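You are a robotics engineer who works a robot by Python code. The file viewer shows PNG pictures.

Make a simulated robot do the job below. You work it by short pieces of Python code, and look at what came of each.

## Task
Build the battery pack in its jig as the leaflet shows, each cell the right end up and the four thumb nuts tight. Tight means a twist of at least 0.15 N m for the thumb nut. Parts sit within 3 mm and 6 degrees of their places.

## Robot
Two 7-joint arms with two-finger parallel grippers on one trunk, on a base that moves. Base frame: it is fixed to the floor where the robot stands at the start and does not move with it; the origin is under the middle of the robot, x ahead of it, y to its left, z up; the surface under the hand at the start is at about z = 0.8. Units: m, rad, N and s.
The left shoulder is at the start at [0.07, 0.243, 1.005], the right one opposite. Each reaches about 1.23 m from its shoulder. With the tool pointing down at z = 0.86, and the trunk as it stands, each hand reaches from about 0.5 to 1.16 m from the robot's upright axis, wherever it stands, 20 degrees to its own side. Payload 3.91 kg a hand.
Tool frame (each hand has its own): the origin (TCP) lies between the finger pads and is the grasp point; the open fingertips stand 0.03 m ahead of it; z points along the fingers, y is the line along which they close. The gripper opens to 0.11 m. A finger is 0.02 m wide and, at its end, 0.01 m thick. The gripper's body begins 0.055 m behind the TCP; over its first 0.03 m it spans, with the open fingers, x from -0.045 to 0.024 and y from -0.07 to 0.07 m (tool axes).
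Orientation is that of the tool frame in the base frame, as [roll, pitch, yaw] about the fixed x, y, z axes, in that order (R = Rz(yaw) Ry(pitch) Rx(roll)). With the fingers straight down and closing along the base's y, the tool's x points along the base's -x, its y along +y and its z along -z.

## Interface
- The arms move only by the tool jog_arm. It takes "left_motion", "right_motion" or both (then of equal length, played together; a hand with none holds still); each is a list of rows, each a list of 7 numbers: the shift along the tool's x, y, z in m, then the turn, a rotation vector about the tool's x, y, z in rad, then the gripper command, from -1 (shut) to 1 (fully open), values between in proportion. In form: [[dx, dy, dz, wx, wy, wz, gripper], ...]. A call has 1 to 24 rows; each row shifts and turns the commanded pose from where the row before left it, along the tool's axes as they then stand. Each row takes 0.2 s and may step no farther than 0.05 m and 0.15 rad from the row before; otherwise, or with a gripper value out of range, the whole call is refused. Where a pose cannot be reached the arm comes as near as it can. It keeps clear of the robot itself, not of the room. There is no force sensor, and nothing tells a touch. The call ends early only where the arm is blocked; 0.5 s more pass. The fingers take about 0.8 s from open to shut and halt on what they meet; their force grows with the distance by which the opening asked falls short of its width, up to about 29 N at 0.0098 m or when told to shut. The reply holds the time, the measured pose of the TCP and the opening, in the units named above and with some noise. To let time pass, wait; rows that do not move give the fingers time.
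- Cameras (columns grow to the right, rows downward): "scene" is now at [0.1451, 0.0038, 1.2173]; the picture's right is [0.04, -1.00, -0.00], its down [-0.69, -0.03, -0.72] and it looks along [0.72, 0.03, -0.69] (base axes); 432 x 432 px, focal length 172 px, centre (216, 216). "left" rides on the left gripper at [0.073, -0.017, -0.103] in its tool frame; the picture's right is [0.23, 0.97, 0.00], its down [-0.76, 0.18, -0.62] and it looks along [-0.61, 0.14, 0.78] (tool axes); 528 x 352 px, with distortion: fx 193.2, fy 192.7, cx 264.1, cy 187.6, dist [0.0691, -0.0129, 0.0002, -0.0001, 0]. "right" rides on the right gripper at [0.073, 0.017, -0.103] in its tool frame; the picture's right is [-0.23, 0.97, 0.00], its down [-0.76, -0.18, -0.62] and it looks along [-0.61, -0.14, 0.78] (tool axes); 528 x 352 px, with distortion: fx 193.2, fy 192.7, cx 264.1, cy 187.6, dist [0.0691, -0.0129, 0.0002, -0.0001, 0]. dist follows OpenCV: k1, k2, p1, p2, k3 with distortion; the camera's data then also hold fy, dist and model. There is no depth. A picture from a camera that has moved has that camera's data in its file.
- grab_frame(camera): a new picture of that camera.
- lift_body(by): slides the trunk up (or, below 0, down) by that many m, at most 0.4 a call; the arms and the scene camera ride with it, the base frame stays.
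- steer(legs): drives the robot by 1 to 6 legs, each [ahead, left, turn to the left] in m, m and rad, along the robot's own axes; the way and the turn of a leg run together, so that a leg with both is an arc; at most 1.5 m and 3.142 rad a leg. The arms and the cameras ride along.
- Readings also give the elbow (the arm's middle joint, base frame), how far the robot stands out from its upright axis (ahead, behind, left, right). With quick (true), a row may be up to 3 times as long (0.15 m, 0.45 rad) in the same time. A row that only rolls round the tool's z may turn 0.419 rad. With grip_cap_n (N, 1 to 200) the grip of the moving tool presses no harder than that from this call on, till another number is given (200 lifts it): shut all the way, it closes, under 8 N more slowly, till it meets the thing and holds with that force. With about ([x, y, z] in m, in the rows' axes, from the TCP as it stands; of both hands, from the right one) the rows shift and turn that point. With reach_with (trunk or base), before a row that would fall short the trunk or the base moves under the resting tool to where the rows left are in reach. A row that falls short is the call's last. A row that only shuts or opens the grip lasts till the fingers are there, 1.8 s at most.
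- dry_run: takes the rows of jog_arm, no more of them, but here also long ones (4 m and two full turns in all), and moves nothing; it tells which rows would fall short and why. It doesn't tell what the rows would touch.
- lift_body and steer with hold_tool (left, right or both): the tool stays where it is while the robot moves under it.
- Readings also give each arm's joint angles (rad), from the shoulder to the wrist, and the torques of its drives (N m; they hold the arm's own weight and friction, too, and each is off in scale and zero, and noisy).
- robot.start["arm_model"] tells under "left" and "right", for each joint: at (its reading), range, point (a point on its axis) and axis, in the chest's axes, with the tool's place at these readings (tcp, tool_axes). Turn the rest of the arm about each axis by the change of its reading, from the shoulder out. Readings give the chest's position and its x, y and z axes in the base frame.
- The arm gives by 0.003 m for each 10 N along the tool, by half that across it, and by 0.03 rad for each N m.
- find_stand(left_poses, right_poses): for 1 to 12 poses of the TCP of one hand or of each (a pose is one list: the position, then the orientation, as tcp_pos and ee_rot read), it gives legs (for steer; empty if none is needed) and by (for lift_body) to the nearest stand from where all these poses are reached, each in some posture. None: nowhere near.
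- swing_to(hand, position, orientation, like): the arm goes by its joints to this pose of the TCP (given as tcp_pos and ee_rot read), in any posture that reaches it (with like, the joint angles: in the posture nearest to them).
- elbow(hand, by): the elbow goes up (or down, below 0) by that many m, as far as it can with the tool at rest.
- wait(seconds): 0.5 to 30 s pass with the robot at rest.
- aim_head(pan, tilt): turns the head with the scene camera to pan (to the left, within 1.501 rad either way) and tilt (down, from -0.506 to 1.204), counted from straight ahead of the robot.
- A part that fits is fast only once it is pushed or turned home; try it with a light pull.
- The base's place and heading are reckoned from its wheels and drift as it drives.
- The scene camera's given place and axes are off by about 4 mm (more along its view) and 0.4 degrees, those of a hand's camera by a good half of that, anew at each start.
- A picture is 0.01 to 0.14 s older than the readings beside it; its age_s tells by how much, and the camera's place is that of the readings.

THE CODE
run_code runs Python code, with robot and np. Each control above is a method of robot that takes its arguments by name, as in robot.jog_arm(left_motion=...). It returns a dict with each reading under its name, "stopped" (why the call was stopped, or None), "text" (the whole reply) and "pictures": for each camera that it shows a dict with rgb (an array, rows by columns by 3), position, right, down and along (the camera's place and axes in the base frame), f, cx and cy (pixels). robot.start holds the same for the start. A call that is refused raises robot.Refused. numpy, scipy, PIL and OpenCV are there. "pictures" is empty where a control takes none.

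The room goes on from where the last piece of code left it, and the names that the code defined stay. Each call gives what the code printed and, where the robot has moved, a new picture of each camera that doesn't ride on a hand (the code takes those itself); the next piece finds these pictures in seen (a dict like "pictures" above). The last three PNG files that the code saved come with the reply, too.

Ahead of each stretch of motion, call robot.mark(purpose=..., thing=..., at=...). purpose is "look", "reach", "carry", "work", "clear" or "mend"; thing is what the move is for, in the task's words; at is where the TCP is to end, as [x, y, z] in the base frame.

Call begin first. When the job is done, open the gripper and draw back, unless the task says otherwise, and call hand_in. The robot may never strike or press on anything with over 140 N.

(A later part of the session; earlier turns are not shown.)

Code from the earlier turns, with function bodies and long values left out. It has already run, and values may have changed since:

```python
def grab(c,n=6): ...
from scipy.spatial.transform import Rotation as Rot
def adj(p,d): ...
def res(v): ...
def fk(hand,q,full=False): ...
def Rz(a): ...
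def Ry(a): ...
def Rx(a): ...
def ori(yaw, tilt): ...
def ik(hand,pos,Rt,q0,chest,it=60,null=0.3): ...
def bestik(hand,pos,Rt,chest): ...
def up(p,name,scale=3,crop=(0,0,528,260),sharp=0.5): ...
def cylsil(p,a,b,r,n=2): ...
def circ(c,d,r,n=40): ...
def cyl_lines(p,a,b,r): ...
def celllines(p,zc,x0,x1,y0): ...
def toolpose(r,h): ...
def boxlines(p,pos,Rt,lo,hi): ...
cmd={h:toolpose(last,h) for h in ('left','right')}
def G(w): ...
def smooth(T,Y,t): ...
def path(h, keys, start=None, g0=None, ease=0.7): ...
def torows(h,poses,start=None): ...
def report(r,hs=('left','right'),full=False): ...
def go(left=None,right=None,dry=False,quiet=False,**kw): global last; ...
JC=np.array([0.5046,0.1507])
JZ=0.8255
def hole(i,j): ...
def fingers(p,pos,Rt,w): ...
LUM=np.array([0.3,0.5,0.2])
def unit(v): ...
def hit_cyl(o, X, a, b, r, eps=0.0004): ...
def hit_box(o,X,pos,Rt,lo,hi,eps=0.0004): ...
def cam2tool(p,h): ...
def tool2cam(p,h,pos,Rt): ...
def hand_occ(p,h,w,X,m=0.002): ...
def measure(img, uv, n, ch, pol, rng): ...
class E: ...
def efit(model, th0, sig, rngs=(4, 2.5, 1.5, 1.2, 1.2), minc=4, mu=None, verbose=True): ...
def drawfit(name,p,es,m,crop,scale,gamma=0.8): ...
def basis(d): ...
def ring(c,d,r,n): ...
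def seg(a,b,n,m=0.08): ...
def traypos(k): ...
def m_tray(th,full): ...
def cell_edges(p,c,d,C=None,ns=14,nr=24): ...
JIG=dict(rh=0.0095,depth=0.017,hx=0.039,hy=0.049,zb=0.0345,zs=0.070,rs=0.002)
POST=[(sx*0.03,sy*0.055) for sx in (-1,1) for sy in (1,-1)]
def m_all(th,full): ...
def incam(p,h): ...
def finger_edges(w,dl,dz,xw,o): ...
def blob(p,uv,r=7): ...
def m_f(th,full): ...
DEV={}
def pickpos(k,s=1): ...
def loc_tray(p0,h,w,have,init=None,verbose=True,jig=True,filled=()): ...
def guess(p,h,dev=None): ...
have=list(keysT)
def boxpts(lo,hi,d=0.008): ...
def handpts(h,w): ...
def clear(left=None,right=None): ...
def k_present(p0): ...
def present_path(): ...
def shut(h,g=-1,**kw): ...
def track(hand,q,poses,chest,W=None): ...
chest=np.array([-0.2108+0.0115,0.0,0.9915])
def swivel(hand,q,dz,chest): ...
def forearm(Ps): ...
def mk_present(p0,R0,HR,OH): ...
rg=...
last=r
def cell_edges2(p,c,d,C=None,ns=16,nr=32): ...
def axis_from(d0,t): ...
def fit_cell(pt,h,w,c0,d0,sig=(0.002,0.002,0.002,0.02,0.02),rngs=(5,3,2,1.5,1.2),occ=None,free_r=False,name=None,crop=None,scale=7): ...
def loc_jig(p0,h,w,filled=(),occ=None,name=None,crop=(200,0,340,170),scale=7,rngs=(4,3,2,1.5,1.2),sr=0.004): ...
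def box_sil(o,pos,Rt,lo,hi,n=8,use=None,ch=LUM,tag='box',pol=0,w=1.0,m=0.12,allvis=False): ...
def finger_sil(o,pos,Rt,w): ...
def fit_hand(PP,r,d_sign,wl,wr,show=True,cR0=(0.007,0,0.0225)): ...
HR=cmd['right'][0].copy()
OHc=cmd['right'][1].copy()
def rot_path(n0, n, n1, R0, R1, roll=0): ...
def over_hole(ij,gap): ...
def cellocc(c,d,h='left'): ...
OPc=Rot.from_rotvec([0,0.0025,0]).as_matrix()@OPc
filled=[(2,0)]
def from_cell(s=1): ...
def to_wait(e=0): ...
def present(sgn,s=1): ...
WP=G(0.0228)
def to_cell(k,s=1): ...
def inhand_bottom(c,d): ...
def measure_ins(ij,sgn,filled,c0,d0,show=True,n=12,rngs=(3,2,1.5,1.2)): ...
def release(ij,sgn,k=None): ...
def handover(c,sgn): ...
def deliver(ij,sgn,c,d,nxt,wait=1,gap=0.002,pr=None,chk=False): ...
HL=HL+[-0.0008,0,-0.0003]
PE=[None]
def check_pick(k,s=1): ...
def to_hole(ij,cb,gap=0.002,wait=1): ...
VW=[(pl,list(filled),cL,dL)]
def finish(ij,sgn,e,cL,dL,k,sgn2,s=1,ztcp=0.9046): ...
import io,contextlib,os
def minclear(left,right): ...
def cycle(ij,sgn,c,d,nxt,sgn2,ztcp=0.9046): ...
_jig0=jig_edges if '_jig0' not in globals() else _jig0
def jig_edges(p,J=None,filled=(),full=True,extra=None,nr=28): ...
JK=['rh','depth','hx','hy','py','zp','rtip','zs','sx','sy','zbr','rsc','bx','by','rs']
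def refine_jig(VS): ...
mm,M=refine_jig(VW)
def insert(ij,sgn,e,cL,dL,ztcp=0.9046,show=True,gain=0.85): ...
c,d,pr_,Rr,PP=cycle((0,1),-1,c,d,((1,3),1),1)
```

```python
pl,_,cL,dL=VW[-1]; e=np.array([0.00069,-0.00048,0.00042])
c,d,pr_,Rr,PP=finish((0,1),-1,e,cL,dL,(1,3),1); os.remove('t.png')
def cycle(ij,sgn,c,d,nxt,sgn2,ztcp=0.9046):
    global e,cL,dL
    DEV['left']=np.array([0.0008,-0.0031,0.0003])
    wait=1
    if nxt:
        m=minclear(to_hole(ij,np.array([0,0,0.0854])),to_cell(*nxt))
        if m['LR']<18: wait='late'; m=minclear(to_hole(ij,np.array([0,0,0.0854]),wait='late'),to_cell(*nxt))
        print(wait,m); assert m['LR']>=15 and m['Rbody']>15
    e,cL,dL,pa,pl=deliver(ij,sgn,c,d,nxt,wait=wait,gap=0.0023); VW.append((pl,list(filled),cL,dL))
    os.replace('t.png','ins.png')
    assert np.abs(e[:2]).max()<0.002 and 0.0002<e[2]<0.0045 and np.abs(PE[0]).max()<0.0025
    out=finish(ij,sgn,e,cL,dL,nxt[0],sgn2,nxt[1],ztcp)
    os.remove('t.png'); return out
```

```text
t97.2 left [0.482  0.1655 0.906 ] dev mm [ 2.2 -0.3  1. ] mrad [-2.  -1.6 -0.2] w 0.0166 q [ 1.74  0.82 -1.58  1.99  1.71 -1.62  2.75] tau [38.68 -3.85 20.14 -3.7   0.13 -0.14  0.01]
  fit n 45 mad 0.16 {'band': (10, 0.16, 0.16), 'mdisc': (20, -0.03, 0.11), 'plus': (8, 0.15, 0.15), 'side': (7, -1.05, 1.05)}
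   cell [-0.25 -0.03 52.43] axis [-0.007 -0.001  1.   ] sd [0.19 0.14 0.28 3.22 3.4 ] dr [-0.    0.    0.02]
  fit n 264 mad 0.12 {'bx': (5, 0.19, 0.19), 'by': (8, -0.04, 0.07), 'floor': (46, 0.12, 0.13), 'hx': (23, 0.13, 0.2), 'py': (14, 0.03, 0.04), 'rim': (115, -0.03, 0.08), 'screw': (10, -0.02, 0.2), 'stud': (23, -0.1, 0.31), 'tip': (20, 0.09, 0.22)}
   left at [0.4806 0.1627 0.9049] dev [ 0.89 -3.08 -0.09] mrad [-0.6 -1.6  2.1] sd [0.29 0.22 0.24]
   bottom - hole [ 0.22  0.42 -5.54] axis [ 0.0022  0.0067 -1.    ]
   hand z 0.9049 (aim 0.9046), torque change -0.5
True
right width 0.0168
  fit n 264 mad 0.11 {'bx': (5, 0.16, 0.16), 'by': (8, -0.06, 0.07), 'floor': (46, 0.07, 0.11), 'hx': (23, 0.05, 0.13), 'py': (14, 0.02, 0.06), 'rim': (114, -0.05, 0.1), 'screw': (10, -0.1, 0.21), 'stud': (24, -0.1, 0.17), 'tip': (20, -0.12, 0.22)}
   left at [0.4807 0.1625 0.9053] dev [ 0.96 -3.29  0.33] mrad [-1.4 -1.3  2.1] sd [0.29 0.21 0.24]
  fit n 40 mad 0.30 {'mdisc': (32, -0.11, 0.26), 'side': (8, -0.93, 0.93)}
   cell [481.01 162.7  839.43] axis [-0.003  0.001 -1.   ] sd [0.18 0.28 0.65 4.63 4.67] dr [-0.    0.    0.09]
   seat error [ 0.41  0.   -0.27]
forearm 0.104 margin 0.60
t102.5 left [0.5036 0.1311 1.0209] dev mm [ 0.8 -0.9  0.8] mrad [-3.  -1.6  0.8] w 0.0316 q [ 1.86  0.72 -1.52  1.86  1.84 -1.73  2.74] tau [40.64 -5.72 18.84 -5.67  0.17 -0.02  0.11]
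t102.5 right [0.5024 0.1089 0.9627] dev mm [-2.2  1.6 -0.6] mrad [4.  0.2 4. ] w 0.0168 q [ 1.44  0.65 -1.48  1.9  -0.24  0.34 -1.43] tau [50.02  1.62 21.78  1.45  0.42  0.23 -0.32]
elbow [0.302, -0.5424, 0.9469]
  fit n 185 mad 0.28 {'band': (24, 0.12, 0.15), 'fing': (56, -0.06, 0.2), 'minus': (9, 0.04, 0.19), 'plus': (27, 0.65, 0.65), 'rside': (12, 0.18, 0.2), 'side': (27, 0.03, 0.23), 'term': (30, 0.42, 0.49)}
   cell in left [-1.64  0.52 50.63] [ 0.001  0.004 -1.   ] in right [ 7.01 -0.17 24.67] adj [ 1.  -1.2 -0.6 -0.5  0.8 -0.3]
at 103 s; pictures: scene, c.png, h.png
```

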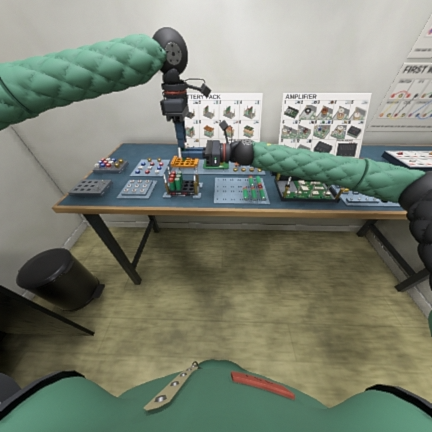

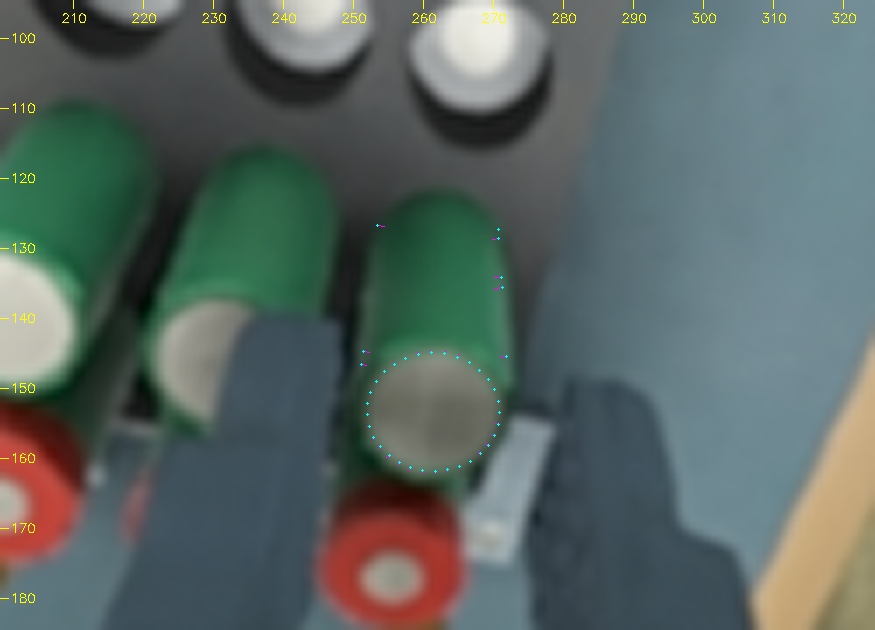

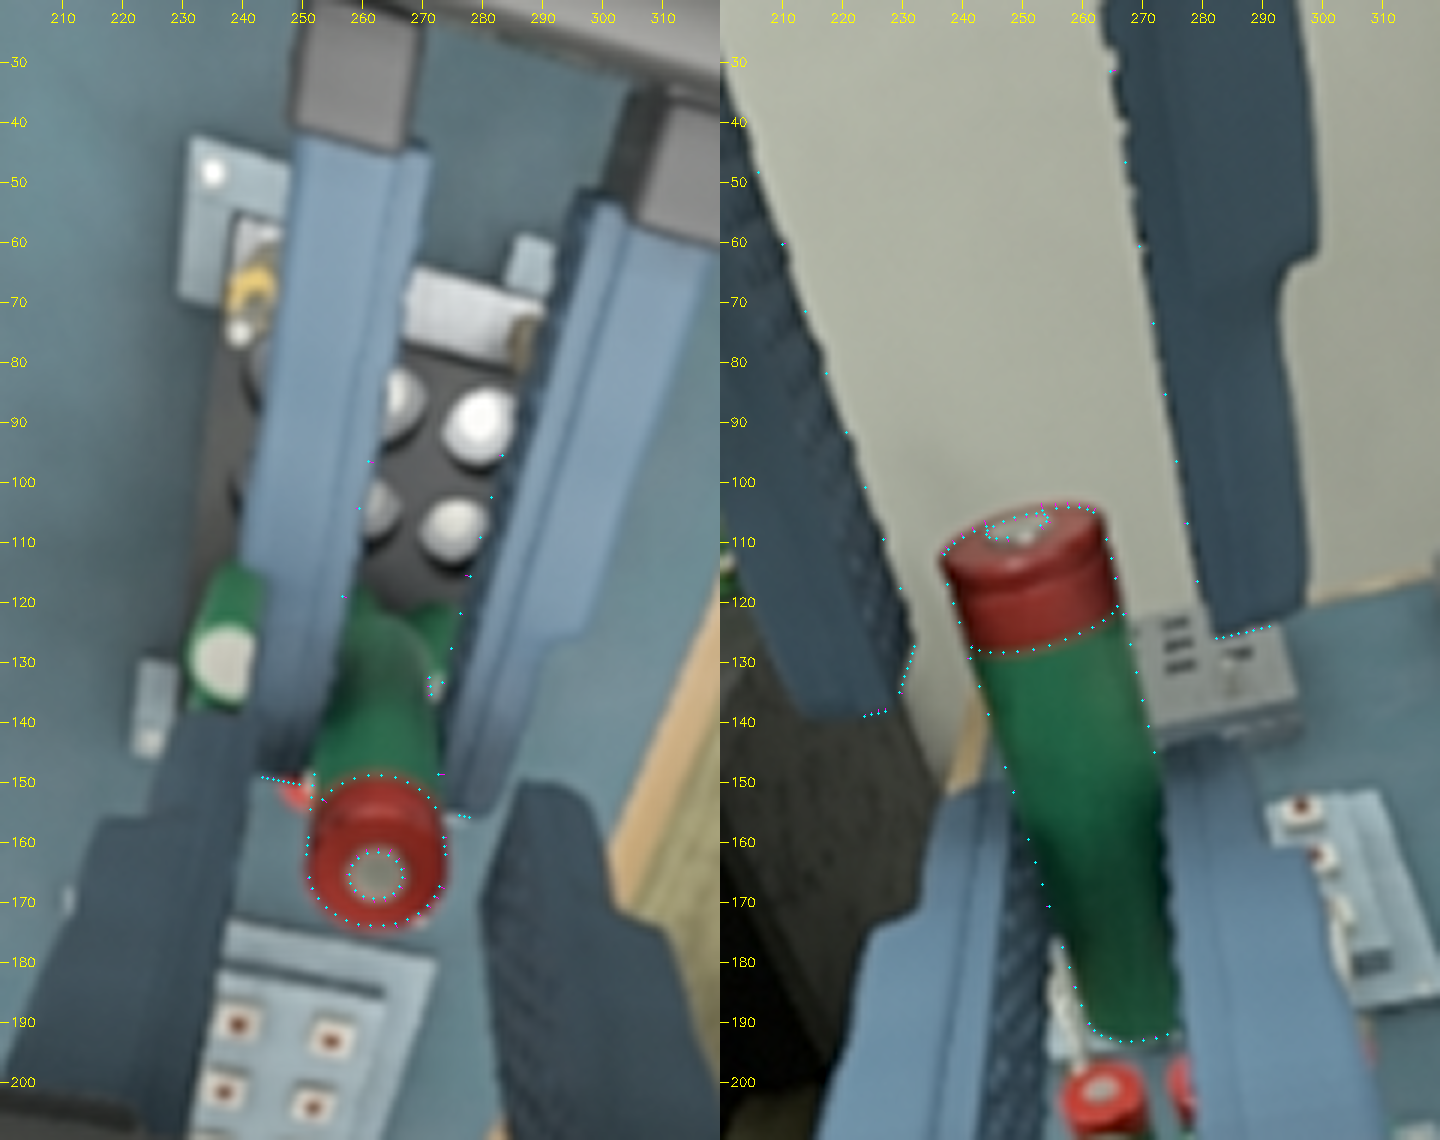

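```python
HL=HL+[0,0.001,0.0008]
c,d,pr_,Rr,PP=cycle((2,2),1,c,d,((1,5),1),1,ztcp=0.896)
```

```text
1 {'Lbody': 73, 'Lfing': 8, 'Rbody': 37, 'Rfing': 2, 'LR': 19}
forearm 0.104 margin 0.54
  fit n 141 mad 0.28 {'band': (21, 0.19, 0.2), 'fing': (35, 0.09, 0.21), 'minus': (9, -0.24, 0.24), 'plus': (23, 0.32, 0.32), 'rside': (3, -0.18, 0.18), 'side': (21, -0.03, 0.16), 'term': (29, 0.34, 0.46)}
   cell in left [-0.75 -0.29 52.39] [ 0.01   0.007 -1.   ] in right [ 7.57  0.05 23.49] adj [-0.6 -0.9 -0.2  1.2 -0.9 -0.1]
handover widths 0.0168 0.023
t110.1 left [0.5291 0.1405 0.9137] dev mm [ 1.3 -0.2  1.3] mrad [-3.  -1.6  0.8] w 0.0168 q [ 1.75  0.74 -1.59  1.86  1.72 -1.62  2.7 ] tau [42.59 -4.89 20.11 -3.58  0.22 -0.21  0.05]
t110.1 right [ 0.5624 -0.1585  0.8386] dev mm [-0.6  1.4 -1.5] mrad [5.6 1.5 4.6] w 0.023 q [ 1.86  0.7  -1.89  1.79 -1.38  1.39 -2.11] tau [49.65 -5.   20.69 -3.04  0.16  0.5  -0.29]
  fit n 50 mad 0.31 {'band': (10, 0.26, 0.26), 'minus': (3, 0.19, 0.56), 'plus': (11, 0.21, 0.21), 'rside': (3, -0.02, 0.21), 'side': (7, -0.77, 0.77), 'term': (16, 0.28, 0.28)}
   cell [-0.7  -0.   52.32] axis [ 0.011 -0.001 -1.   ] sd [0.21 0.14 0.28 3.81 3.64] dr [0.  0.1 0. ]
  fit n 267 mad 0.11 {'bx': (13, 0.02, 0.04), 'by': (16, 0.04, 0.07), 'floor': (34, 0.0, 0.1), 'hx': (17, -0.18, 0.19), 'hy': (13, 0.97, 0.97), 'py': (14, 0.14, 0.14), 'rim': (107, 0.02, 0.1), 'screw': (20, 0.03, 0.13), 'stud': (13, -0.07, 0.11), 'tip': (20, 0.07, 0.21)}
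   left at [0.5285 0.138  0.913 ] dev [ 0.68 -2.73  0.6 ] mrad [-1.2  0.1  1.3] sd [0.36 0.31 0.32]
   bottom - hole [-0.12  0.23  2.68] axis [ 0.0009 -0.0094  1.    ]
   right at [ 0.5619 -0.1601  0.8382] dev [-1.07 -0.17 -1.9 ] mrad [ 0.2 -4.1  6.2] sd [0.42 0.56 0.24] adj [-1.1 -0.   0.2  0.2 -4.1  6.2]
   pick error [-0.57  0.43  0.5 ]
t111.9 left [0.5282 0.1395 0.8958] dev mm [ 0.3 -1.   0.4] mrad [-1.  -1.6  0.8] w 0.0168 q [ 1.73  0.74 -1.6   1.87  1.7  -1.61  2.71] tau [41.24 -4.68 20.48 -3.12  0.36  0.27 -0.07]
  fit n 48 mad 0.31 {'band': (10, 0.09, 0.13), 'plus': (10, 0.1, 0.27), 'rside': (3, -0.07, 0.13), 'side': (9, -0.59, 0.59), 'term': (16, 0.38, 0.38)}
   cell [-0.59 -0.01 52.3 ] axis [ 0.011 -0.001 -1.   ] sd [0.21 0.14 0.28 3.83 3.65] dr [0.   0.11 0.  ]
  fit n 247 mad 0.12 {'bx': (13, -0.03, 0.06), 'by': (16, 0.06, 0.07), 'floor': (32, -0.09, 0.12), 'hx': (17, -0.05, 0.16), 'hy': (3, 1.1, 1.1), 'py': (14, 0.12, 0.12), 'rim': (98, 0.02, 0.11), 'screw': (20, 0.01, 0.09), 'stud': (14, -0.12, 0.42), 'tip': (20, 0.16, 0.19)}
   left at [0.528  0.1373 0.8961] dev [ 0.09 -3.21  0.67] mrad [1.2 0.5 2. ] sd [0.31 0.27 0.27]
   bottom - hole [ -0.64  -0.34 -14.22] axis [ 0.0017 -0.0121  0.9999]
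   hand z 0.8961 (aim 0.8960), torque change -1.4
True
right width 0.0166
  fit n 240 mad 0.12 {'bx': (13, -0.0, 0.05), 'by': (16, 0.05, 0.06), 'floor': (32, -0.11, 0.12), 'hx': (15, -0.01, 0.17), 'hy': (2, 1.1, 1.1), 'py': (14, 0.12, 0.12), 'rim': (97, 0.06, 0.11), 'screw': (20, 0.06, 0.11), 'stud': (11, -0.17, 0.33), 'tip': (20, 0.25, 0.27)}
   left at [0.5281 0.1372 0.8961] dev [ 0.12 -3.28  0.66] mrad [1.2 0.7 1.6] sd [0.33 0.28 0.27]
  fit n 60 mad 0.42 {'band': (11, 0.22, 0.22), 'plus': (12, 0.45, 0.45), 'rside': (6, -0.19, 0.44), 'side': (15, -0.88, 0.88), 'term': (16, 0.38, 0.38)}
   cell [528.43 138.51 838.54] axis [-0.001 -0.002  1.   ] sd [0.16 0.28 0.63 4.67 4.72] dr [0.  0.1 0. ]
   seat error [-0.17 -0.19 -1.16]
forearm 0.104 margin 0.56
t117.4 left [0.5042 0.1328 1.0233] dev mm [ 1.4 -0.2  2.4] mrad [-1.   0.6  0.8] w 0.0319 q [ 1.87  0.72 -1.53  1.86  1.84 -1.73  2.74] tau [39.96 -5.94 19.21 -5.26 -0.02  0.    0.02]
t117.4 right [0.5029 0.1079 0.9626] dev mm [-1.7  0.6 -0.7] mrad [ 0.6 -7.1  4. ] w 0.0166 q [ 1.44  0.65 -1.47  1.9  -0.25  0.34 -1.42] tau [49.36  0.75 22.08  1.36  0.5   0.31 -0.28]
elbow [0.2983, -0.544, 0.9495]
  fit n 191 mad 0.34 {'band': (25, 0.11, 0.16), 'fing': (64, -0.05, 0.31), 'minus': (6, 0.31, 0.31), 'plus': (30, 0.41, 0.41), 'rside': (12, 0.1, 0.1), 'side': (26, 0.05, 0.21), 'term': (28, 0.41, 0.47)}
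   cell in left [ 0.76  0.73 55.39] [-0.005  0.009 -1.   ] in right [ 6.14 -0.05 24.64] adj [ 0.6 -0.8  0.7 -3.1  1.4  4. ]
at 117 s; pictures: scene, ins.png, c.png, h.png
```

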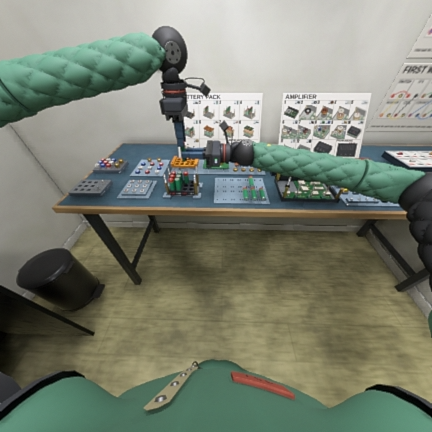

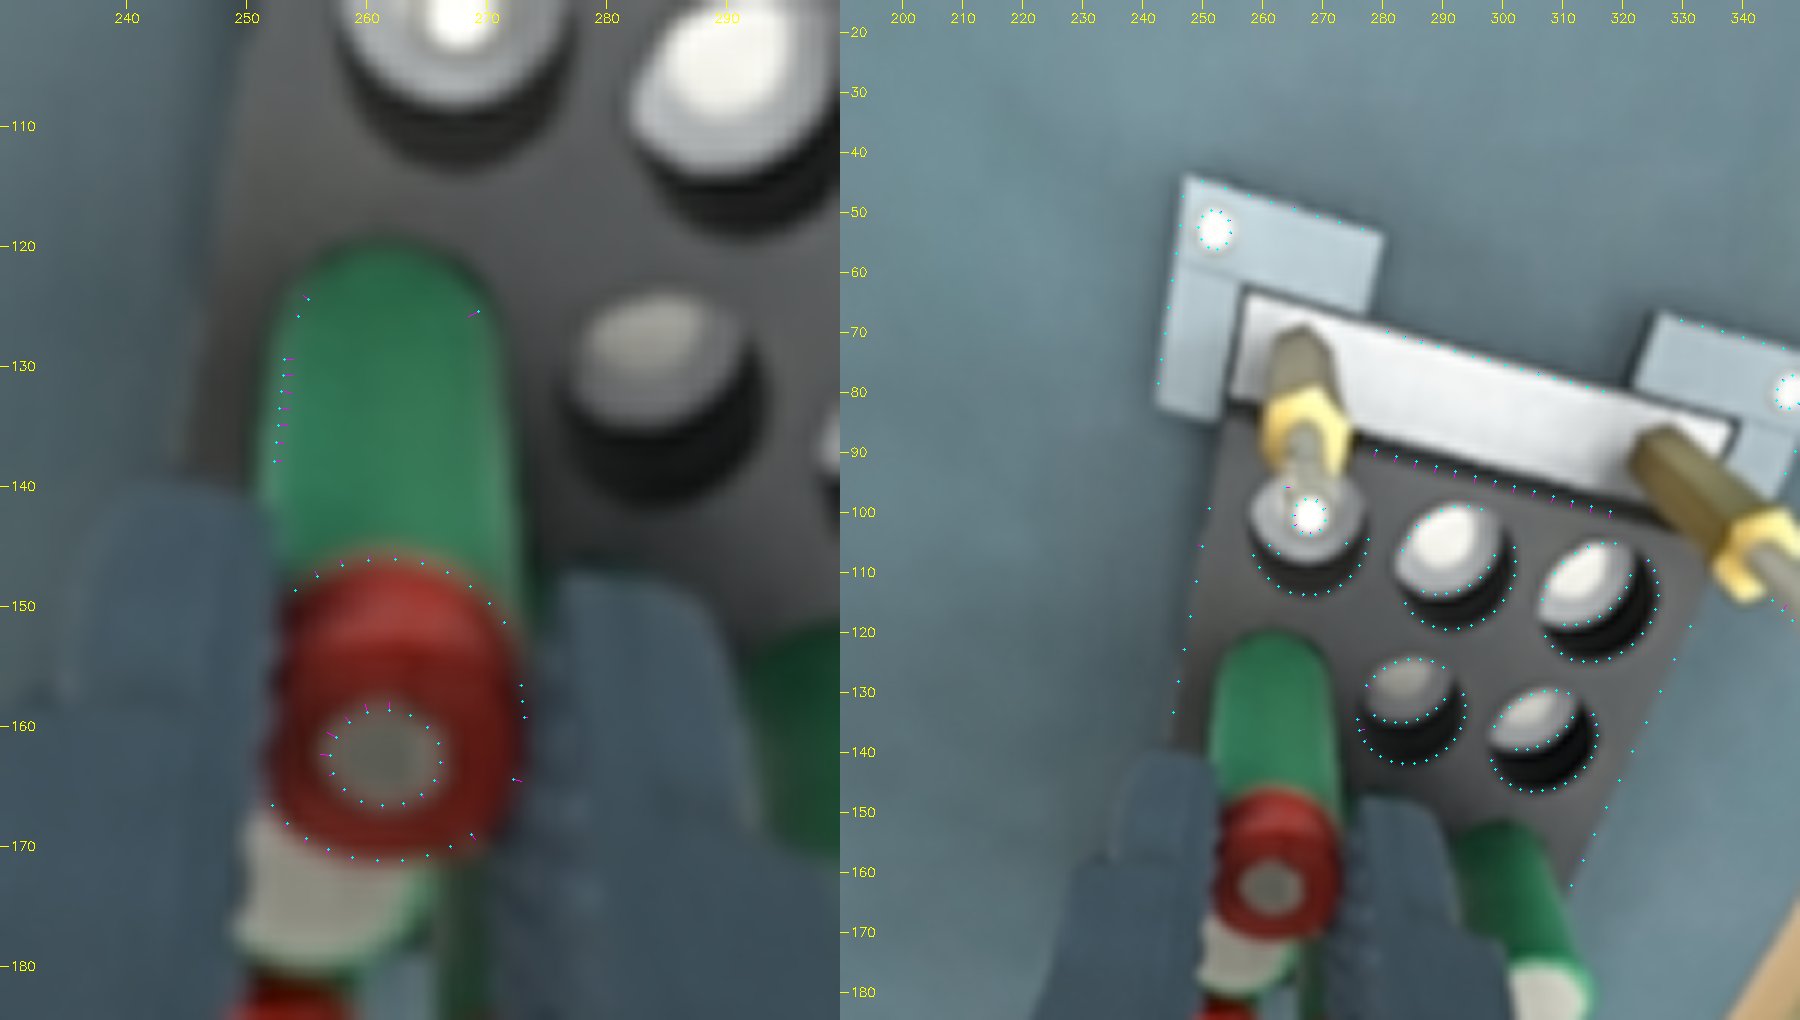

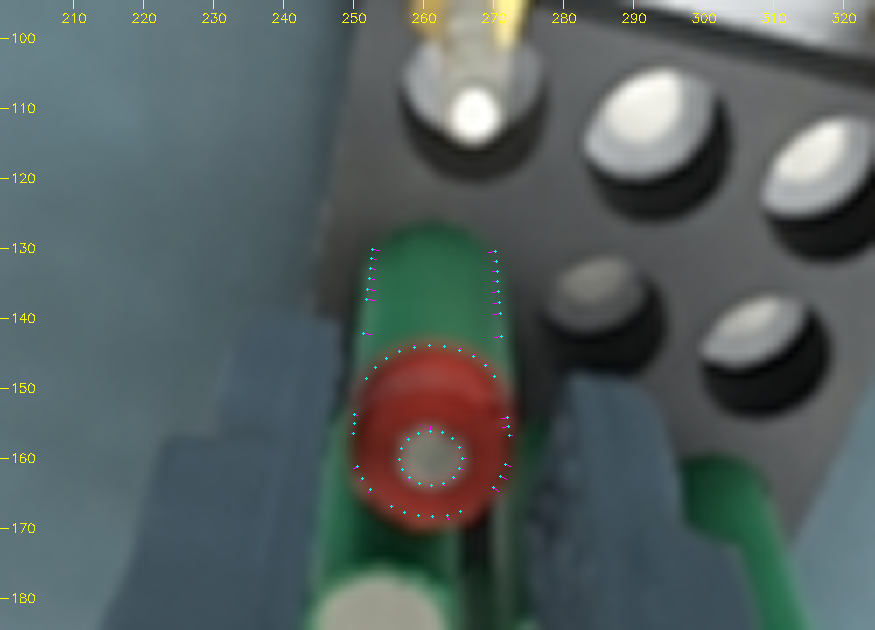

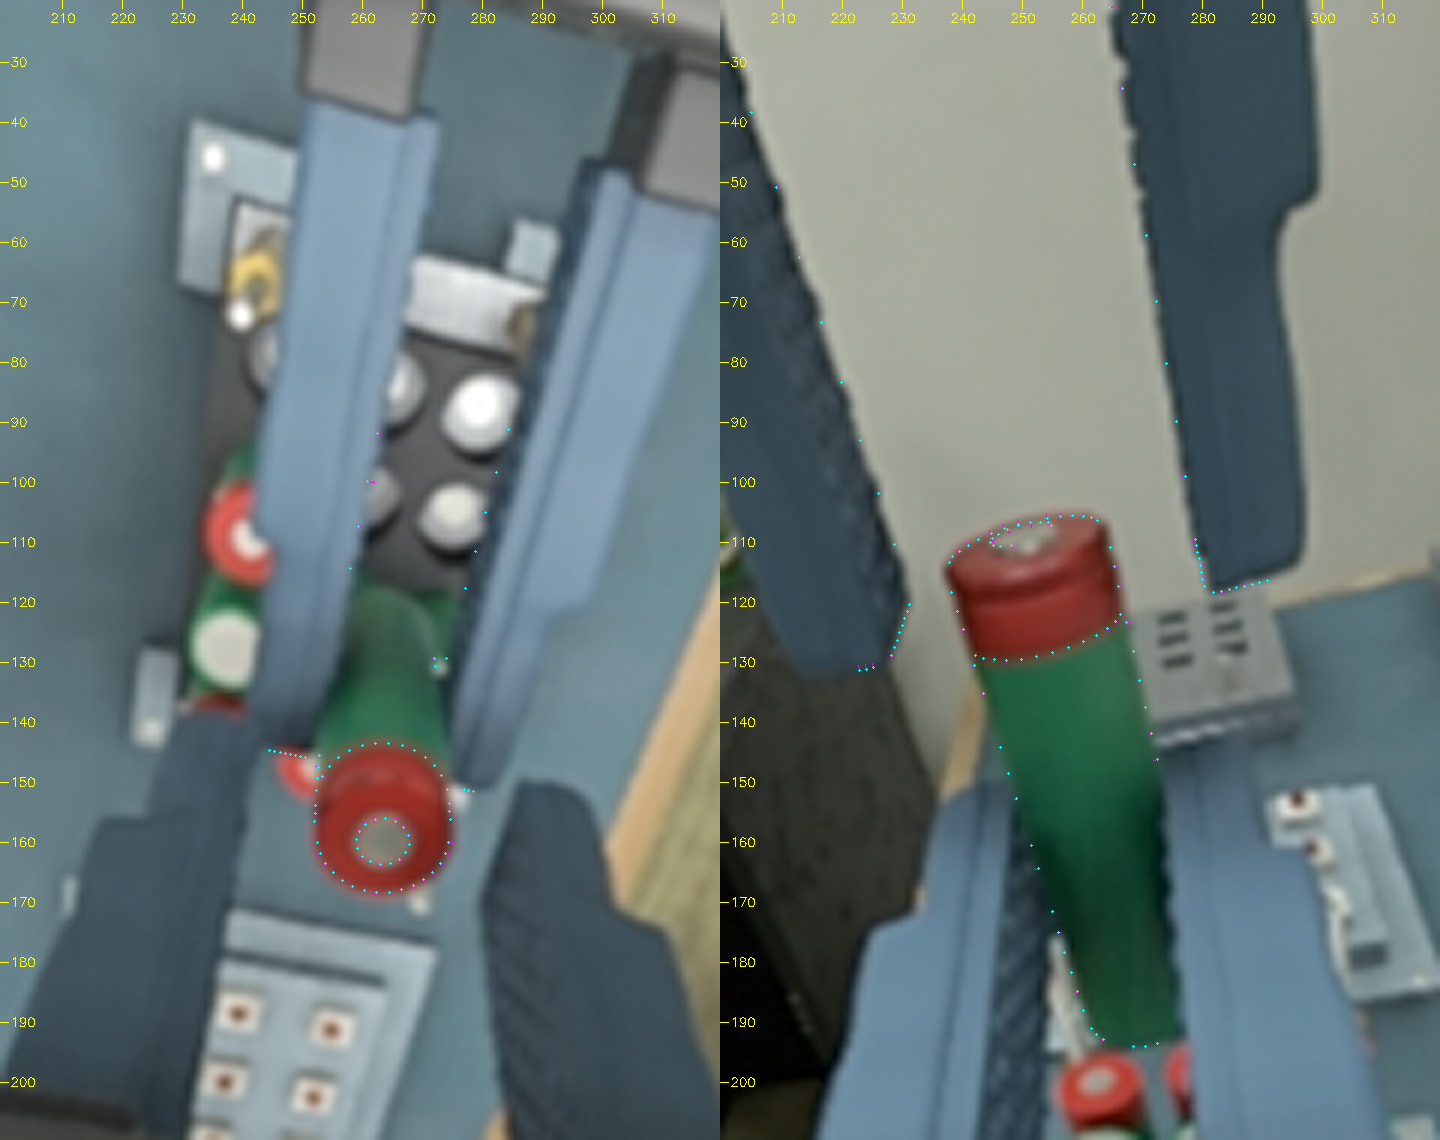

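```python
JIG['hy']=0.0485
mm,M=refine_jig(VW[2:])
def roll_mix(Rs,f): return [Rk@Rz(180*x) for Rk,x in zip(Rs,f)]
def to_cellB(k,n=18):
    p1=pickpos(k,-1)-DEV['right'];p0,R0=cmd['right']
    a=path('right',[(3,p0+[0,-0.045,0],None,None),(n-8,[0.5*(p1[0]+p0[0]),p1[1]+0.12*(p0[1]-p1[1]),p0[2]+0.0],None,None),(7,p1+[0,0,0.04],None,None),(2,p1+[0,0,0.02],None,None),(2,p1,None,None)])
    t=np.clip((np.arange(len(a))-1)/n,0,1); s=0.3*(3*t**2-2*t**3)+0.7*t
    rv=Rot.from_matrix(R0.T@OPc).as_rotvec()
    return [(x[0],R0@Rot.from_rotvec(f*rv).as_matrix()@Rz(180*f),WP) for x,f in zip(a,s)]
pr=to_cellB((1,4)); a=np.array(torows('right',pr)); print(len(pr),np.round(np.linalg.norm(a[:,3:6],axis=1),2))
o=track('right',last['right_joint angles'],pr,chest); print(min(forearm(b) for a,b in o))
for q,Ps in o[::3]+[o[-1]]: print(np.round(q,2),Ps[3])
clear(to_hole((1,2),np.array([0,0,0.0854])),pr)
```

```text
fit n 1631 mad 0.10 {'bx': (55, 0.03, 0.13), 'by': (64, 0.01, 0.06), 'floor': (260, 0.04, 0.13), 'hx': (126, 0.01, 0.12), 'hy': (26, -0.11, 0.11), 'hyb': (26, 0.26, 0.26), 'py': (84, -0.01, 0.08), 'rim': (690, -0.0, 0.09), 'screw': (85, -0.0, 0.12), 'stud': (95, -0.02, 0.2), 'tip': (120, 0.01, 0.13)}
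{'rh': np.float64(9.26), 'depth': np.float64(17.38), 'hx': np.float64(39.72), 'hy': np.float64(48.38), 'py': np.float64(61.69), 'zp': np.float64(-18.39), 'rtip': np.float64(1.69), 'zs': np.float64(67.73), 'sx': np.float64(45.85), 'sy': np.float64(67.95), 'zbr': np.float64(-17.25), 'rsc': np.float64(2.28), 'bx': np.float64(50.76), 'by': np.float64(72.93), 'rs': np.float64(2.46)}
[[-0.2   0.24  0.56 -1.72 -1.44  0.5 ]
 [-0.29  0.16  0.54 -1.42 -1.89  0.37]
 [-0.11 -0.01  0.   -0.03 -0.63  0.4 ]
 [-0.13  0.01  0.03 -0.15 -0.73  0.43]
 [ 0.11  0.09  0.03 -0.3   0.34  0.58]
 [ 0.18 -0.07 -0.05  0.45  0.79  0.62]]
24 [0.   0.   0.11 0.12 0.13 0.14 0.15 0.15 0.16 0.16 0.16 0.16 0.16 0.16 0.15 0.15 0.14 0.13 0.12 0.11 0.   0.   0.   0.  ]
0.10296422137783144
[ 1.44  0.67 -1.47  1.91 -0.24  0.35 -1.41] [ 0.3043 -0.5507  0.9419]
[ 1.57  0.74 -1.59  1.89 -0.2   0.54 -1.24] [ 0.2849 -0.5807  0.9944]
[ 1.8   0.75 -1.82  1.81 -0.21  0.81 -0.89] [ 0.2702 -0.5868  1.0829]
[ 2.02  0.71 -2.05  1.74 -0.29  1.04 -0.5 ] [ 0.2557 -0.5695  1.1698]
[ 2.22  0.61 -2.27  1.71 -0.4   1.15 -0.12] [ 0.2398 -0.5292  1.2542]
[ 2.34  0.46 -2.47  1.73 -0.51  1.09  0.23] [ 0.2321 -0.4624  1.3213]
[ 2.42  0.3  -2.64  1.78 -0.6   0.92  0.56] [ 0.2284 -0.3832  1.3659]
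[ 2.41  0.23 -2.7   1.81 -0.63  0.82  0.67] [ 0.2361 -0.3519  1.3687]
[ 2.39  0.22 -2.71  1.81 -0.65  0.79  0.68] [ 0.2454 -0.3478  1.3603]
 Lbody [181 179 176 172 168 163 154 142 128 114 101  89  81  77  75  73  73  73  73  73  73  73  73  73]
 Lfing [98 97 94 91 88 84 75 64 53 42 35 24 16 12 10  8  8  8  8  8  8  8  8  8]
 Rbody [ 55  72  79  85  87  86  87  90  95  99  94  98 107 113 114 110 103  94  86  79  69  60  48  41]
 Rfing [ 53  54  52  52  58  70  86 101 103 101 100 100 100  95  86  74  61  48  35  25  15   5   1   1]
   L-R [ 21  22  35  51  69  85  93 102 103 104 108 109 107 102  98  97  99 103 102  99 101 105 109 113]
at 117 s; pictures: none, as the robot has not moved
```

```python
def B_path(k,r0,r1,N,hz=0.045):
    # from the handover to the cell; reversed for the way back
    p1=pickpos(k,-1)-DEV['right']
    a=path('right',[(3,HR+[0,-0.04,0],None,None),(9,[0.5*(p1[0]+HR[0]),p1[1]+0.25*(HR[1]-p1[1]),HR[2]-0.006],None,None),(r1-12,p1+[0,0,hz],None,None),(N-r1-2,p1+[0,0,0.016],None,None),(2,p1,None,None)],start=(HR,OHc))
    Rs=rot_path(2,16,N-18,OHc,OPc)
    t=np.clip((np.arange(1,N+1)-r0)/(r1-r0),0,1); s=0.5*(3*t**2-2*t**3)+0.5*t
    return [(x[0],Rk@Rz(180*f),WP) for x,Rk,f in zip(a,Rs,s)]
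for r0,r1,N in ((8,20,24),(11,21,24),(12,26,30),(14,36,40)):
    pr=B_path((1,4),r0,r1,N); a=np.array(torows('right',pr))
    back=pr[::-1][1:]+[(HR,OHc,0)]
    o=track('right',last['right_joint angles'],pr+back,chest);Q=np.array([a_ for a_,b in o])
    print(r0,r1,N,'step %.2f'%np.linalg.norm(a[:,3:6],axis=1).max(),'forearm %.3f margin %.2f dq %.2f'%(min(forearm(b) for a_,b in o),np.minimum(Q-rg[:,0],rg[:,1]-Q).min(),np.abs(np.diff(Q,axis=0)).max()),np.round(Q[N-1],2),o[N-1][1][3],np.round(Q[-1],2))
```

```text
8 20 24 step 0.27 forearm 0.103 margin -0.00 dq 0.25 [ 2.32  0.35 -2.57  1.81 -0.86  0.9   0.83] [ 0.2577 -0.4094  1.3226] [ 1.44  0.65 -1.48  1.9  -0.24  0.34 -1.41]
11 21 24 step 0.34 forearm 0.103 margin 0.11 dq 0.33 [ 2.25  0.43 -2.45  1.81 -0.98  0.98  0.91] [ 0.2659 -0.4481  1.2892] [ 1.44  0.65 -1.48  1.9  -0.24  0.34 -1.41]
12 26 30 step 0.28 forearm 0.103 margin 0.20 dq 0.26 [ 2.19  0.49 -2.36  1.81 -1.07  1.05  0.96] [ 0.2717 -0.4737  1.261 ] [ 1.44  0.65 -1.48  1.9  -0.24  0.34 -1.41]
14 36 40 step 0.18 forearm 0.103 margin 0.28 dq 0.17 [ 2.15  0.53 -2.29  1.81 -1.13  1.11  1.  ] [ 0.2758 -0.4914  1.2378] [ 1.44  0.65 -1.48  1.9  -0.25  0.34 -1.41]
at 117 s; pictures: none, as the robot has not moved
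```

```python
def B_to(k):
    p1=pickpos(k,-1)-DEV['right'];p0,R0=cmd['right']
    a=path('right',[(3,p0+[0,-0.04,0],None,None),(9,[0.5*(p1[0]+p0[0]),p1[1]+0.25*(p0[1]-p1[1]),p0[2]-0.006],None,None),(9,p1+[0,0,0.045],None,None),(3,p1+[0,0,0.025],None,None)])
    Rs=rot_path(2,16,6,R0,OPc)
    t=np.clip((np.arange(1,25)-12)/11,0,1); s=0.5*(3*t**2-2*t**3)+0.5*t
    return [(x[0],Rk@Rz(180*f),WP) for x,Rk,f in zip(a,Rs,s)]
pr=B_to((1,4)); o=track('right',last['right_joint angles'],pr,chest);Q=np.array([a_ for a_,b in o]); print(np.minimum(Q-rg[:,0],rg[:,1]-Q).min(),min(forearm(b) for a_,b in o))
DEV['left']=np.array([0.0008,-0.0030,0.0005])
m=minclear(to_hole((1,2),np.array([0,0,0.0854])),pr); print(m); assert m['LR']>=18 and m['Rbody']>15
c,d=handover(c,1)
c=np.array([c[0],0.00003,c[2]]); d=unit([d[0],0,d[2]])
kl=to_hole((1,2),inhand_bottom(c,d),0.0023)
robot.mark(purpose='carry',thing='cell',at=list(map(float,kl[-1][1])))
go(kl,pr,quick=True); print(last['right_elbow'])
e,cL,dL,pa,pl=measure_ins((1,2),1,filled,c,d); VW.append((pl,list(filled),cL,dL))
pb=grab('right',6);p,posr,Rtr,M,es=loc_tray(guess(pb,'right'),'right',0.0228,have,jig=True,filled=filled); print(1000*(posr-pickpos((1,4),-1)))
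drawfit('r.png',p,es,M[0],(0,0,528,230),3)
```

```text
0.19844241450455025 0.10294669733637173
{'Lbody': 73, 'Lfing': 8, 'Rbody': 54, 'Rfing': 10, 'LR': 21}
  fit n 149 mad 0.33 {'band': (22, 0.14, 0.18), 'fing': (36, 0.17, 0.24), 'minus': (12, -0.14, 0.52), 'plus': (25, 0.3, 0.3), 'rside': (3, -0.11, 0.17), 'side': (21, -0.15, 0.26), 'term': (30, 0.37, 0.52)}
   cell in left [-0.39 -0.12 53.79] [ 0.002  0.004 -1.   ] in right [ 6.64  0.15 22.99] adj [-1.1 -0.8  1.   0.5 -1.  -1. ]
handover widths 0.0169 0.0225
t124.9 left [0.5046 0.1395 0.9132] dev mm [ 0.8 -1.7 -0.4] mrad [-3.  -6.6  0.8] w 0.0169 q [ 1.75  0.76 -1.59  1.92  1.71 -1.62  2.74] tau [41.31 -3.18 19.92 -3.45  0.07 -0.06  0.04]
t124.9 right [ 0.551  -0.1263  0.8631] dev mm [ 0.7  1.6 -2. ] mrad [ 6.6 -0.5 -0. ] w 0.0225 q [ 2.1   0.57 -2.17  1.81 -1.18  1.2   1.02] tau [49.02 -6.44 18.48 -6.25  0.08  0.41 -0.3 ]
[0.2657, -0.5118, 1.2257]
  fit n 51 mad 0.36 {'band': (11, 0.19, 0.19), 'minus': (9, 0.8, 0.8), 'plus': (13, 0.36, 0.36), 'rside': (2, 0.51, 0.51), 'term': (16, 0.35, 0.35)}
   cell [-0.26  0.02 53.69] axis [ 0.001 -0.    -1.   ] sd [0.2  0.14 0.28 3.72 3.61] dr [0.   0.11 0.  ]
  fit n 255 mad 0.11 {'bx': (14, -0.07, 0.13), 'by': (16, 0.03, 0.08), 'floor': (32, 0.02, 0.12), 'hx': (15, 0.1, 0.13), 'hy': (14, -0.08, 0.08), 'hyb': (14, 0.28, 0.28), 'py': (14, 0.11, 0.11), 'rim': (82, 0.03, 0.1), 'screw': (20, -0.04, 0.23), 'stud': (14, 0.07, 0.3), 'tip': (20, 0.02, 0.05)}
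   left at [0.5055 0.1373 0.9128] dev [ 1.64 -3.9  -0.82] mrad [ 0.1 -3.1  2.2] sd [0.32 0.28 0.31]
   bottom - hole [ 1.11 -1.06  1.09] axis [-0.003  -0.0015  1.    ]
  fit n 164 mad 0.21 {'band': (18, 0.15, 0.21), 'hx': (3, -0.77, 0.77), 'hy': (10, -0.11, 0.11), 'hyb': (9, -1.09, 1.09), 'minus': (7, -0.01, 0.19), 'plus': (10, 0.23, 0.23), 'rim': (76, 0.15, 0.22), 'rside': (7, 0.21, 0.22), 'screw': (1, 0.2, 0.2), 'side': (23, -0.17, 0.19)}
   right at [ 0.5503 -0.1279  0.862 ] dev [ 0.05 -0.01 -3.08] mrad [1.7 2.2 1.7] sd [0.49 0.26 0.62] adj [ 0.8  0.5 -0.9  1.7  2.2  1.7]
[ 0.5451  0.5941 24.3186]
at 125 s; pictures: scene, t.png, r.png
```

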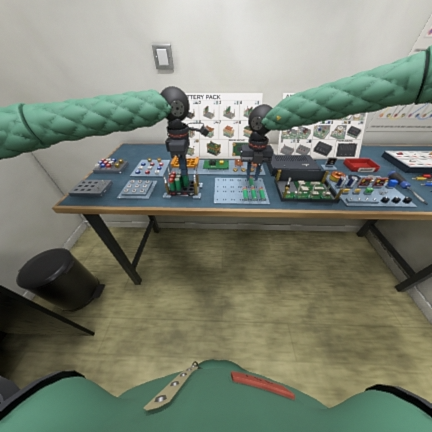

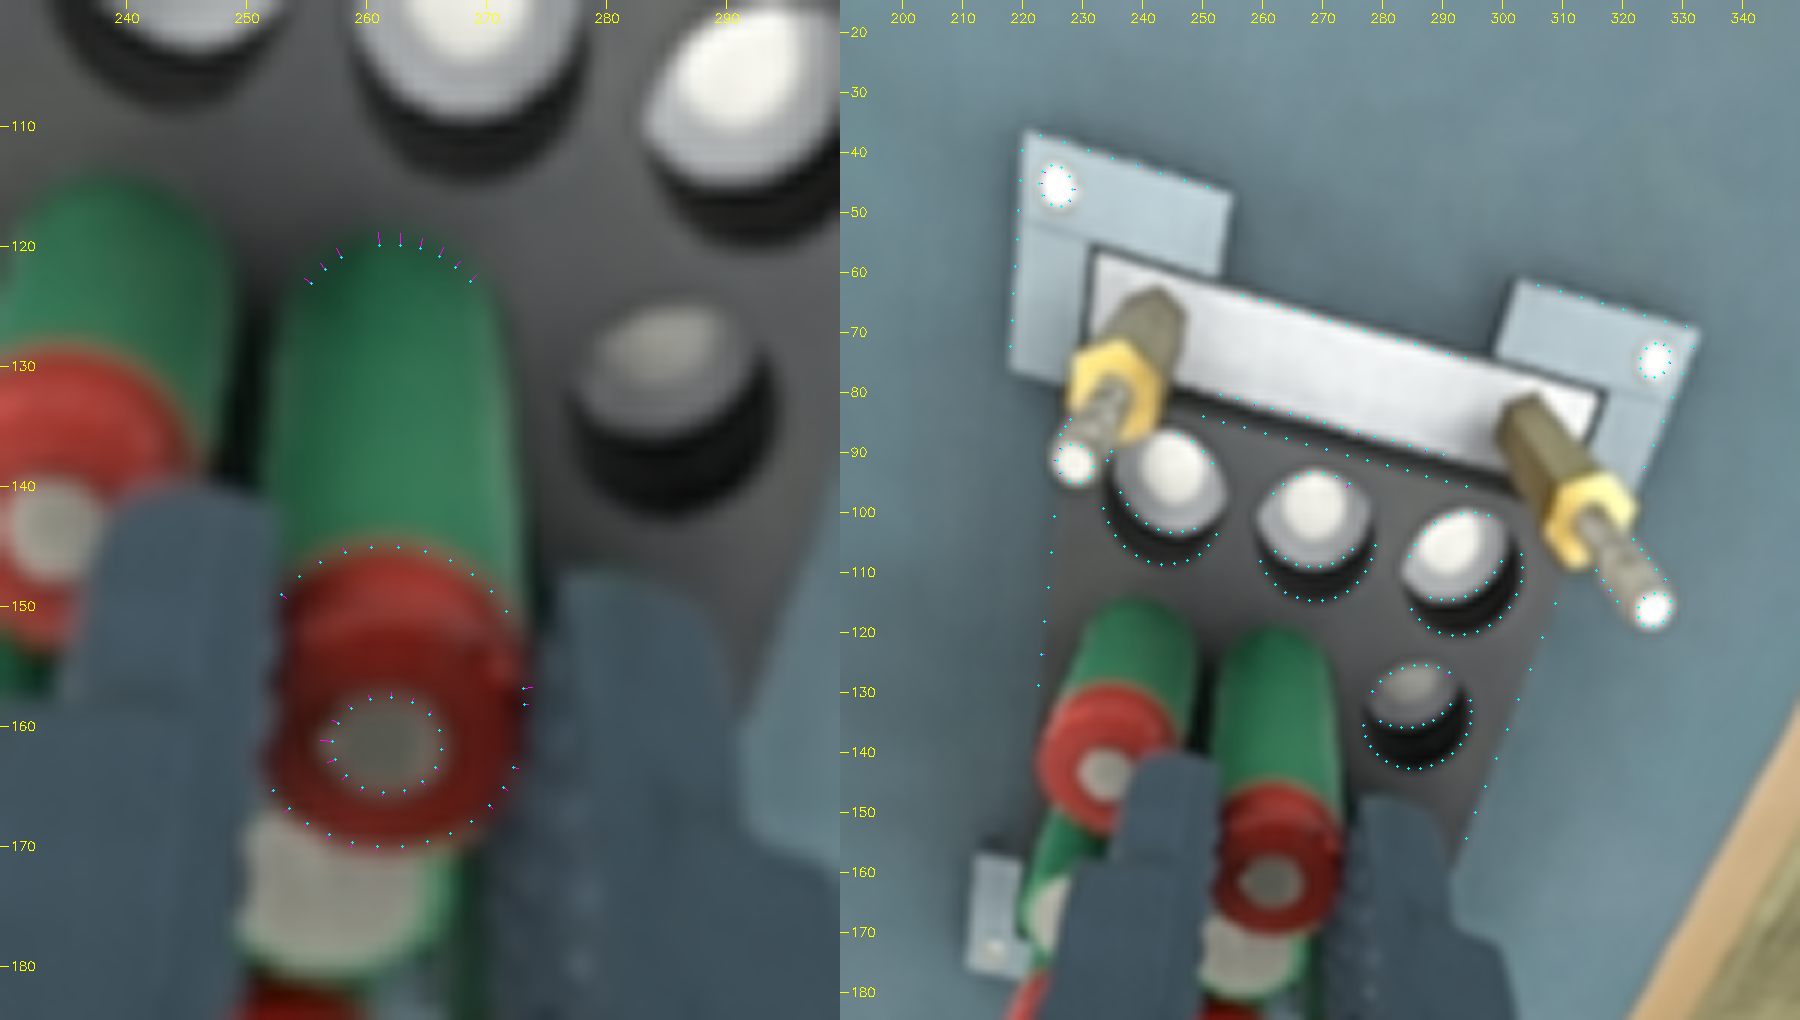

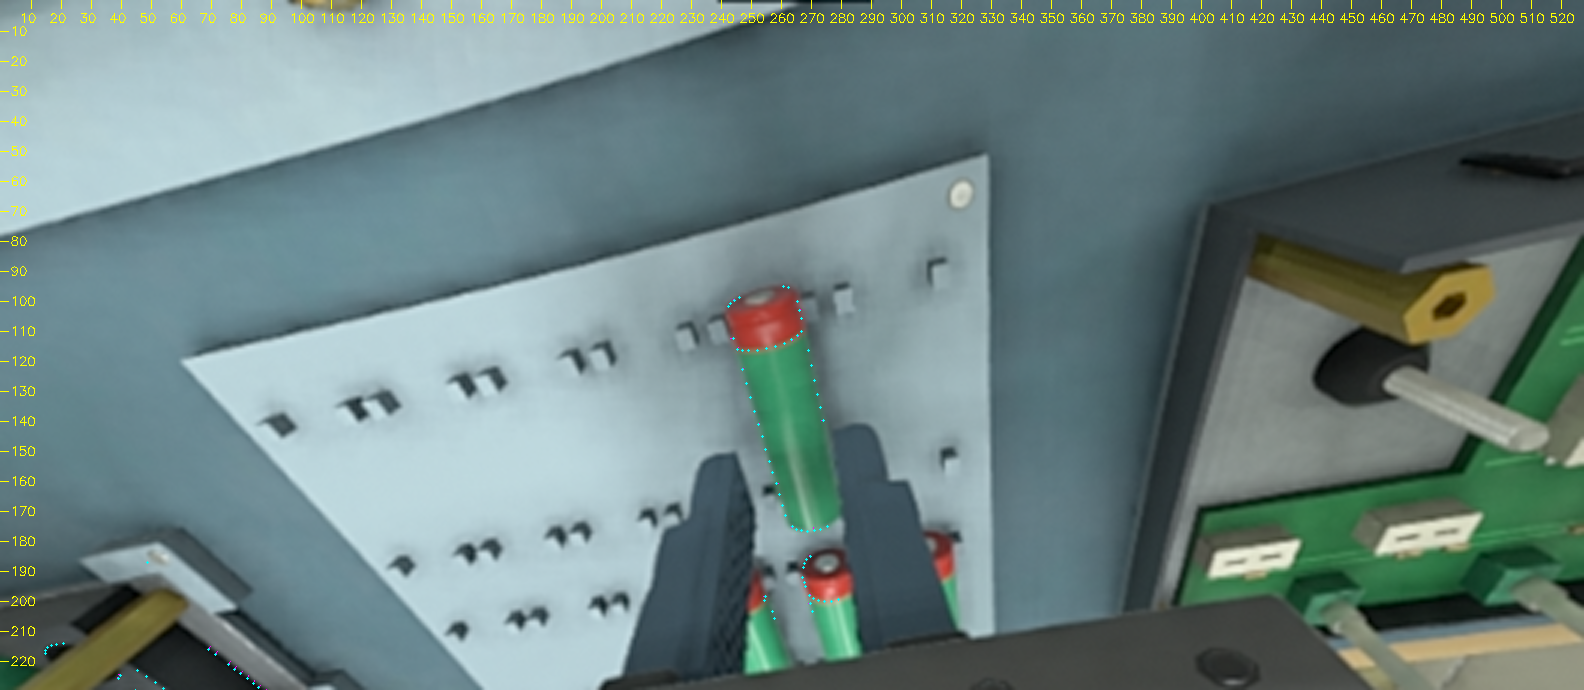

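```python
p0=cmd['left'][0];tau0=last['left_joint torques'][0]
t=p0-np.array([e[0]*0.7,e[1]*0.95,0]); z2=0.9046-DEV['left'][2]
tr=cmd['right'][0]-(posr-pickpos((1,4),-1))*[0.7,0.7,1]+[0,0,0.0003]
go([(2,[t[0],t[1],p0[2]+0.0003],None,None),(3,[t[0],t[1],z2],None,None)],[(5,tr,None,None)])
out=measure_ins((1,2),1,filled,cL,dL,show=False,n=8)
print(cmd['left'][0][2]+DEV['left'][2],last['left_joint torques'][0]-tau0)
check_pick((1,4),-1); PE[0]=None
```

```text
t126.5 left [0.5052 0.1411 0.9064] dev mm [ 2.1 -1.1  1. ] mrad [-5.  -6.6  0.8] w 0.0169 q [ 1.74  0.76 -1.59  1.93  1.7  -1.61  2.74] tau [40.2  -3.58 19.41 -3.71 -0.1  -0.1   0.05]
t126.5 right [ 0.5501 -0.1265  0.8399] dev mm [ 0.2  1.8 -1.2] mrad [ 6.6 -0.5 -0. ] w 0.0225 q [ 2.08  0.57 -2.18  1.81 -1.21  1.17  1.03] tau [49.92 -5.71 18.71 -5.62  0.07  0.39 -0.27]
  fit n 57 mad 0.31 {'band': (11, 0.3, 0.34), 'minus': (12, -0.26, 0.31), 'plus': (12, 0.27, 0.27), 'rside': (2, 0.18, 0.18), 'side': (4, -0.96, 0.96), 'term': (16, 0.31, 0.31)}
   cell [-0.39  0.05 53.6 ] axis [ 0.003 -0.001 -1.   ] sd [0.19 0.13 0.28 3.4  3.31] dr [0.  0.1 0. ]
  fit n 256 mad 0.12 {'bx': (14, -0.05, 0.17), 'by': (16, 0.05, 0.06), 'floor': (32, 0.02, 0.11), 'hx': (15, 0.09, 0.18), 'hy': (14, -0.11, 0.11), 'hyb': (14, 0.23, 0.23), 'py': (14, 0.13, 0.13), 'rim': (83, 0.02, 0.1), 'screw': (20, -0.05, 0.12), 'stud': (14, 0.22, 0.23), 'tip': (20, -0.01, 0.18)}
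   left at [0.5045 0.1392 0.9058] dev [ 1.43 -3.04  0.43] mrad [-0.6 -3.4  1.9] sd [0.3  0.26 0.29]
   bottom - hole [ 0.09  0.94 -5.75] axis [-0.0024 -0.0028  1.    ]
0.9058488630931467 -1.1099999999999994
   right at [ 0.5502 -0.1289  0.8378] dev [ 0.31 -0.58 -3.22] mrad [0.1 1.7 3.8] sd [0.51 0.66 0.78] adj [ 1.   0.3 -0.9  0.1  1.7  3.8]
   pick error [ 0.42 -0.4   0.16]
at 126 s; pictures: scene
```

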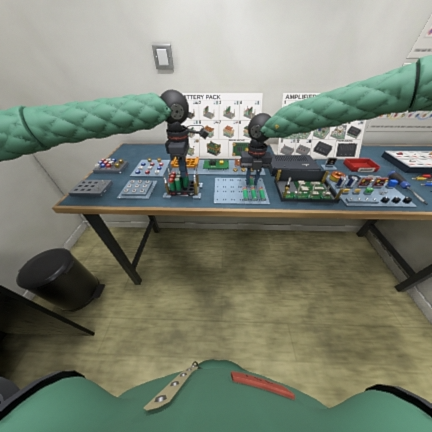

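```python
VW.append((out[4],list(filled),out[1],out[2]))
s_=release((1,2),1,(1,4)); assert abs(s_[2])<0.002
def B_from():
    p0,R0=cmd['right']
    a=path('right',[(2,p0+[0,0,0.032],None,-1),(9,[0.5*(p0[0]+HR[0]),p0[1]+0.15*(HR[1]-p0[1]),HR[2]-0.015],None,None),(10,HR+[0,-0.03,0],None,None),(3,HR,None,None)])
    Rs=rot_path(6,16,2,R0@Rz(180),OHc)
    t=np.clip((np.arange(1,25)-2)/11,0,1); s=1-(0.5*(3*t**2-2*t**3)+0.5*t)
    return [(x[0],Rk@Rz(180*f),-1) for x,Rk,f in zip(a,Rs,s)]
pr=B_from(); o=track('right',last['right_joint angles'],pr,chest);Q=np.array([a_ for a_,b in o]); mg=np.minimum(Q-rg[:,0],rg[:,1]-Q).min(); f=min(forearm(b) for a_,b in o); print(mg,f,o[-1][1][3],Q[-1])
m=minclear(to_wait(3),pr); print(m)
```

```text
right width 0.0169
  fit n 256 mad 0.12 {'bx': (14, -0.05, 0.15), 'by': (16, 0.01, 0.06), 'floor': (32, 0.04, 0.12), 'hx': (13, -0.0, 0.17), 'hy': (14, -0.09, 0.09), 'hyb': (14, 0.24, 0.24), 'py': (14, 0.11, 0.11), 'rim': (83, 0.0, 0.1), 'screw': (20, -0.07, 0.1), 'stud': (16, 0.21, 0.22), 'tip': (20, -0.06, 0.15)}
   left at [0.5046 0.1392 0.9057] dev [ 1.52 -3.08  0.32] mrad [-1.1 -2.8  1.7] sd [0.29 0.26 0.28]
  fit n 50 mad 0.27 {'band': (11, 0.13, 0.15), 'plus': (12, 0.36, 0.36), 'rside': (6, -0.48, 0.48), 'side': (5, -0.78, 0.78), 'term': (16, 0.41, 0.41)}
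   cell [504.79 138.62 838.42] axis [ 0.001 -0.001  1.   ] sd [0.17 0.28 0.7  4.69 4.71] dr [0.   0.09 0.  ]
   seat error [ 0.19 -0.08 -1.28]
0.3838783877695531 0.09285438849771618 [ 0.3081 -0.5404  0.919 ] [ 1.3846  0.6489 -1.4063  1.9034 -0.4059  0.3546 -1.2713]
{'Lbody': 73, 'Lfing': 8, 'Rbody': 46, 'Rfing': 1, 'LR': 20}
at 127 s; pictures: scene, c.png
```

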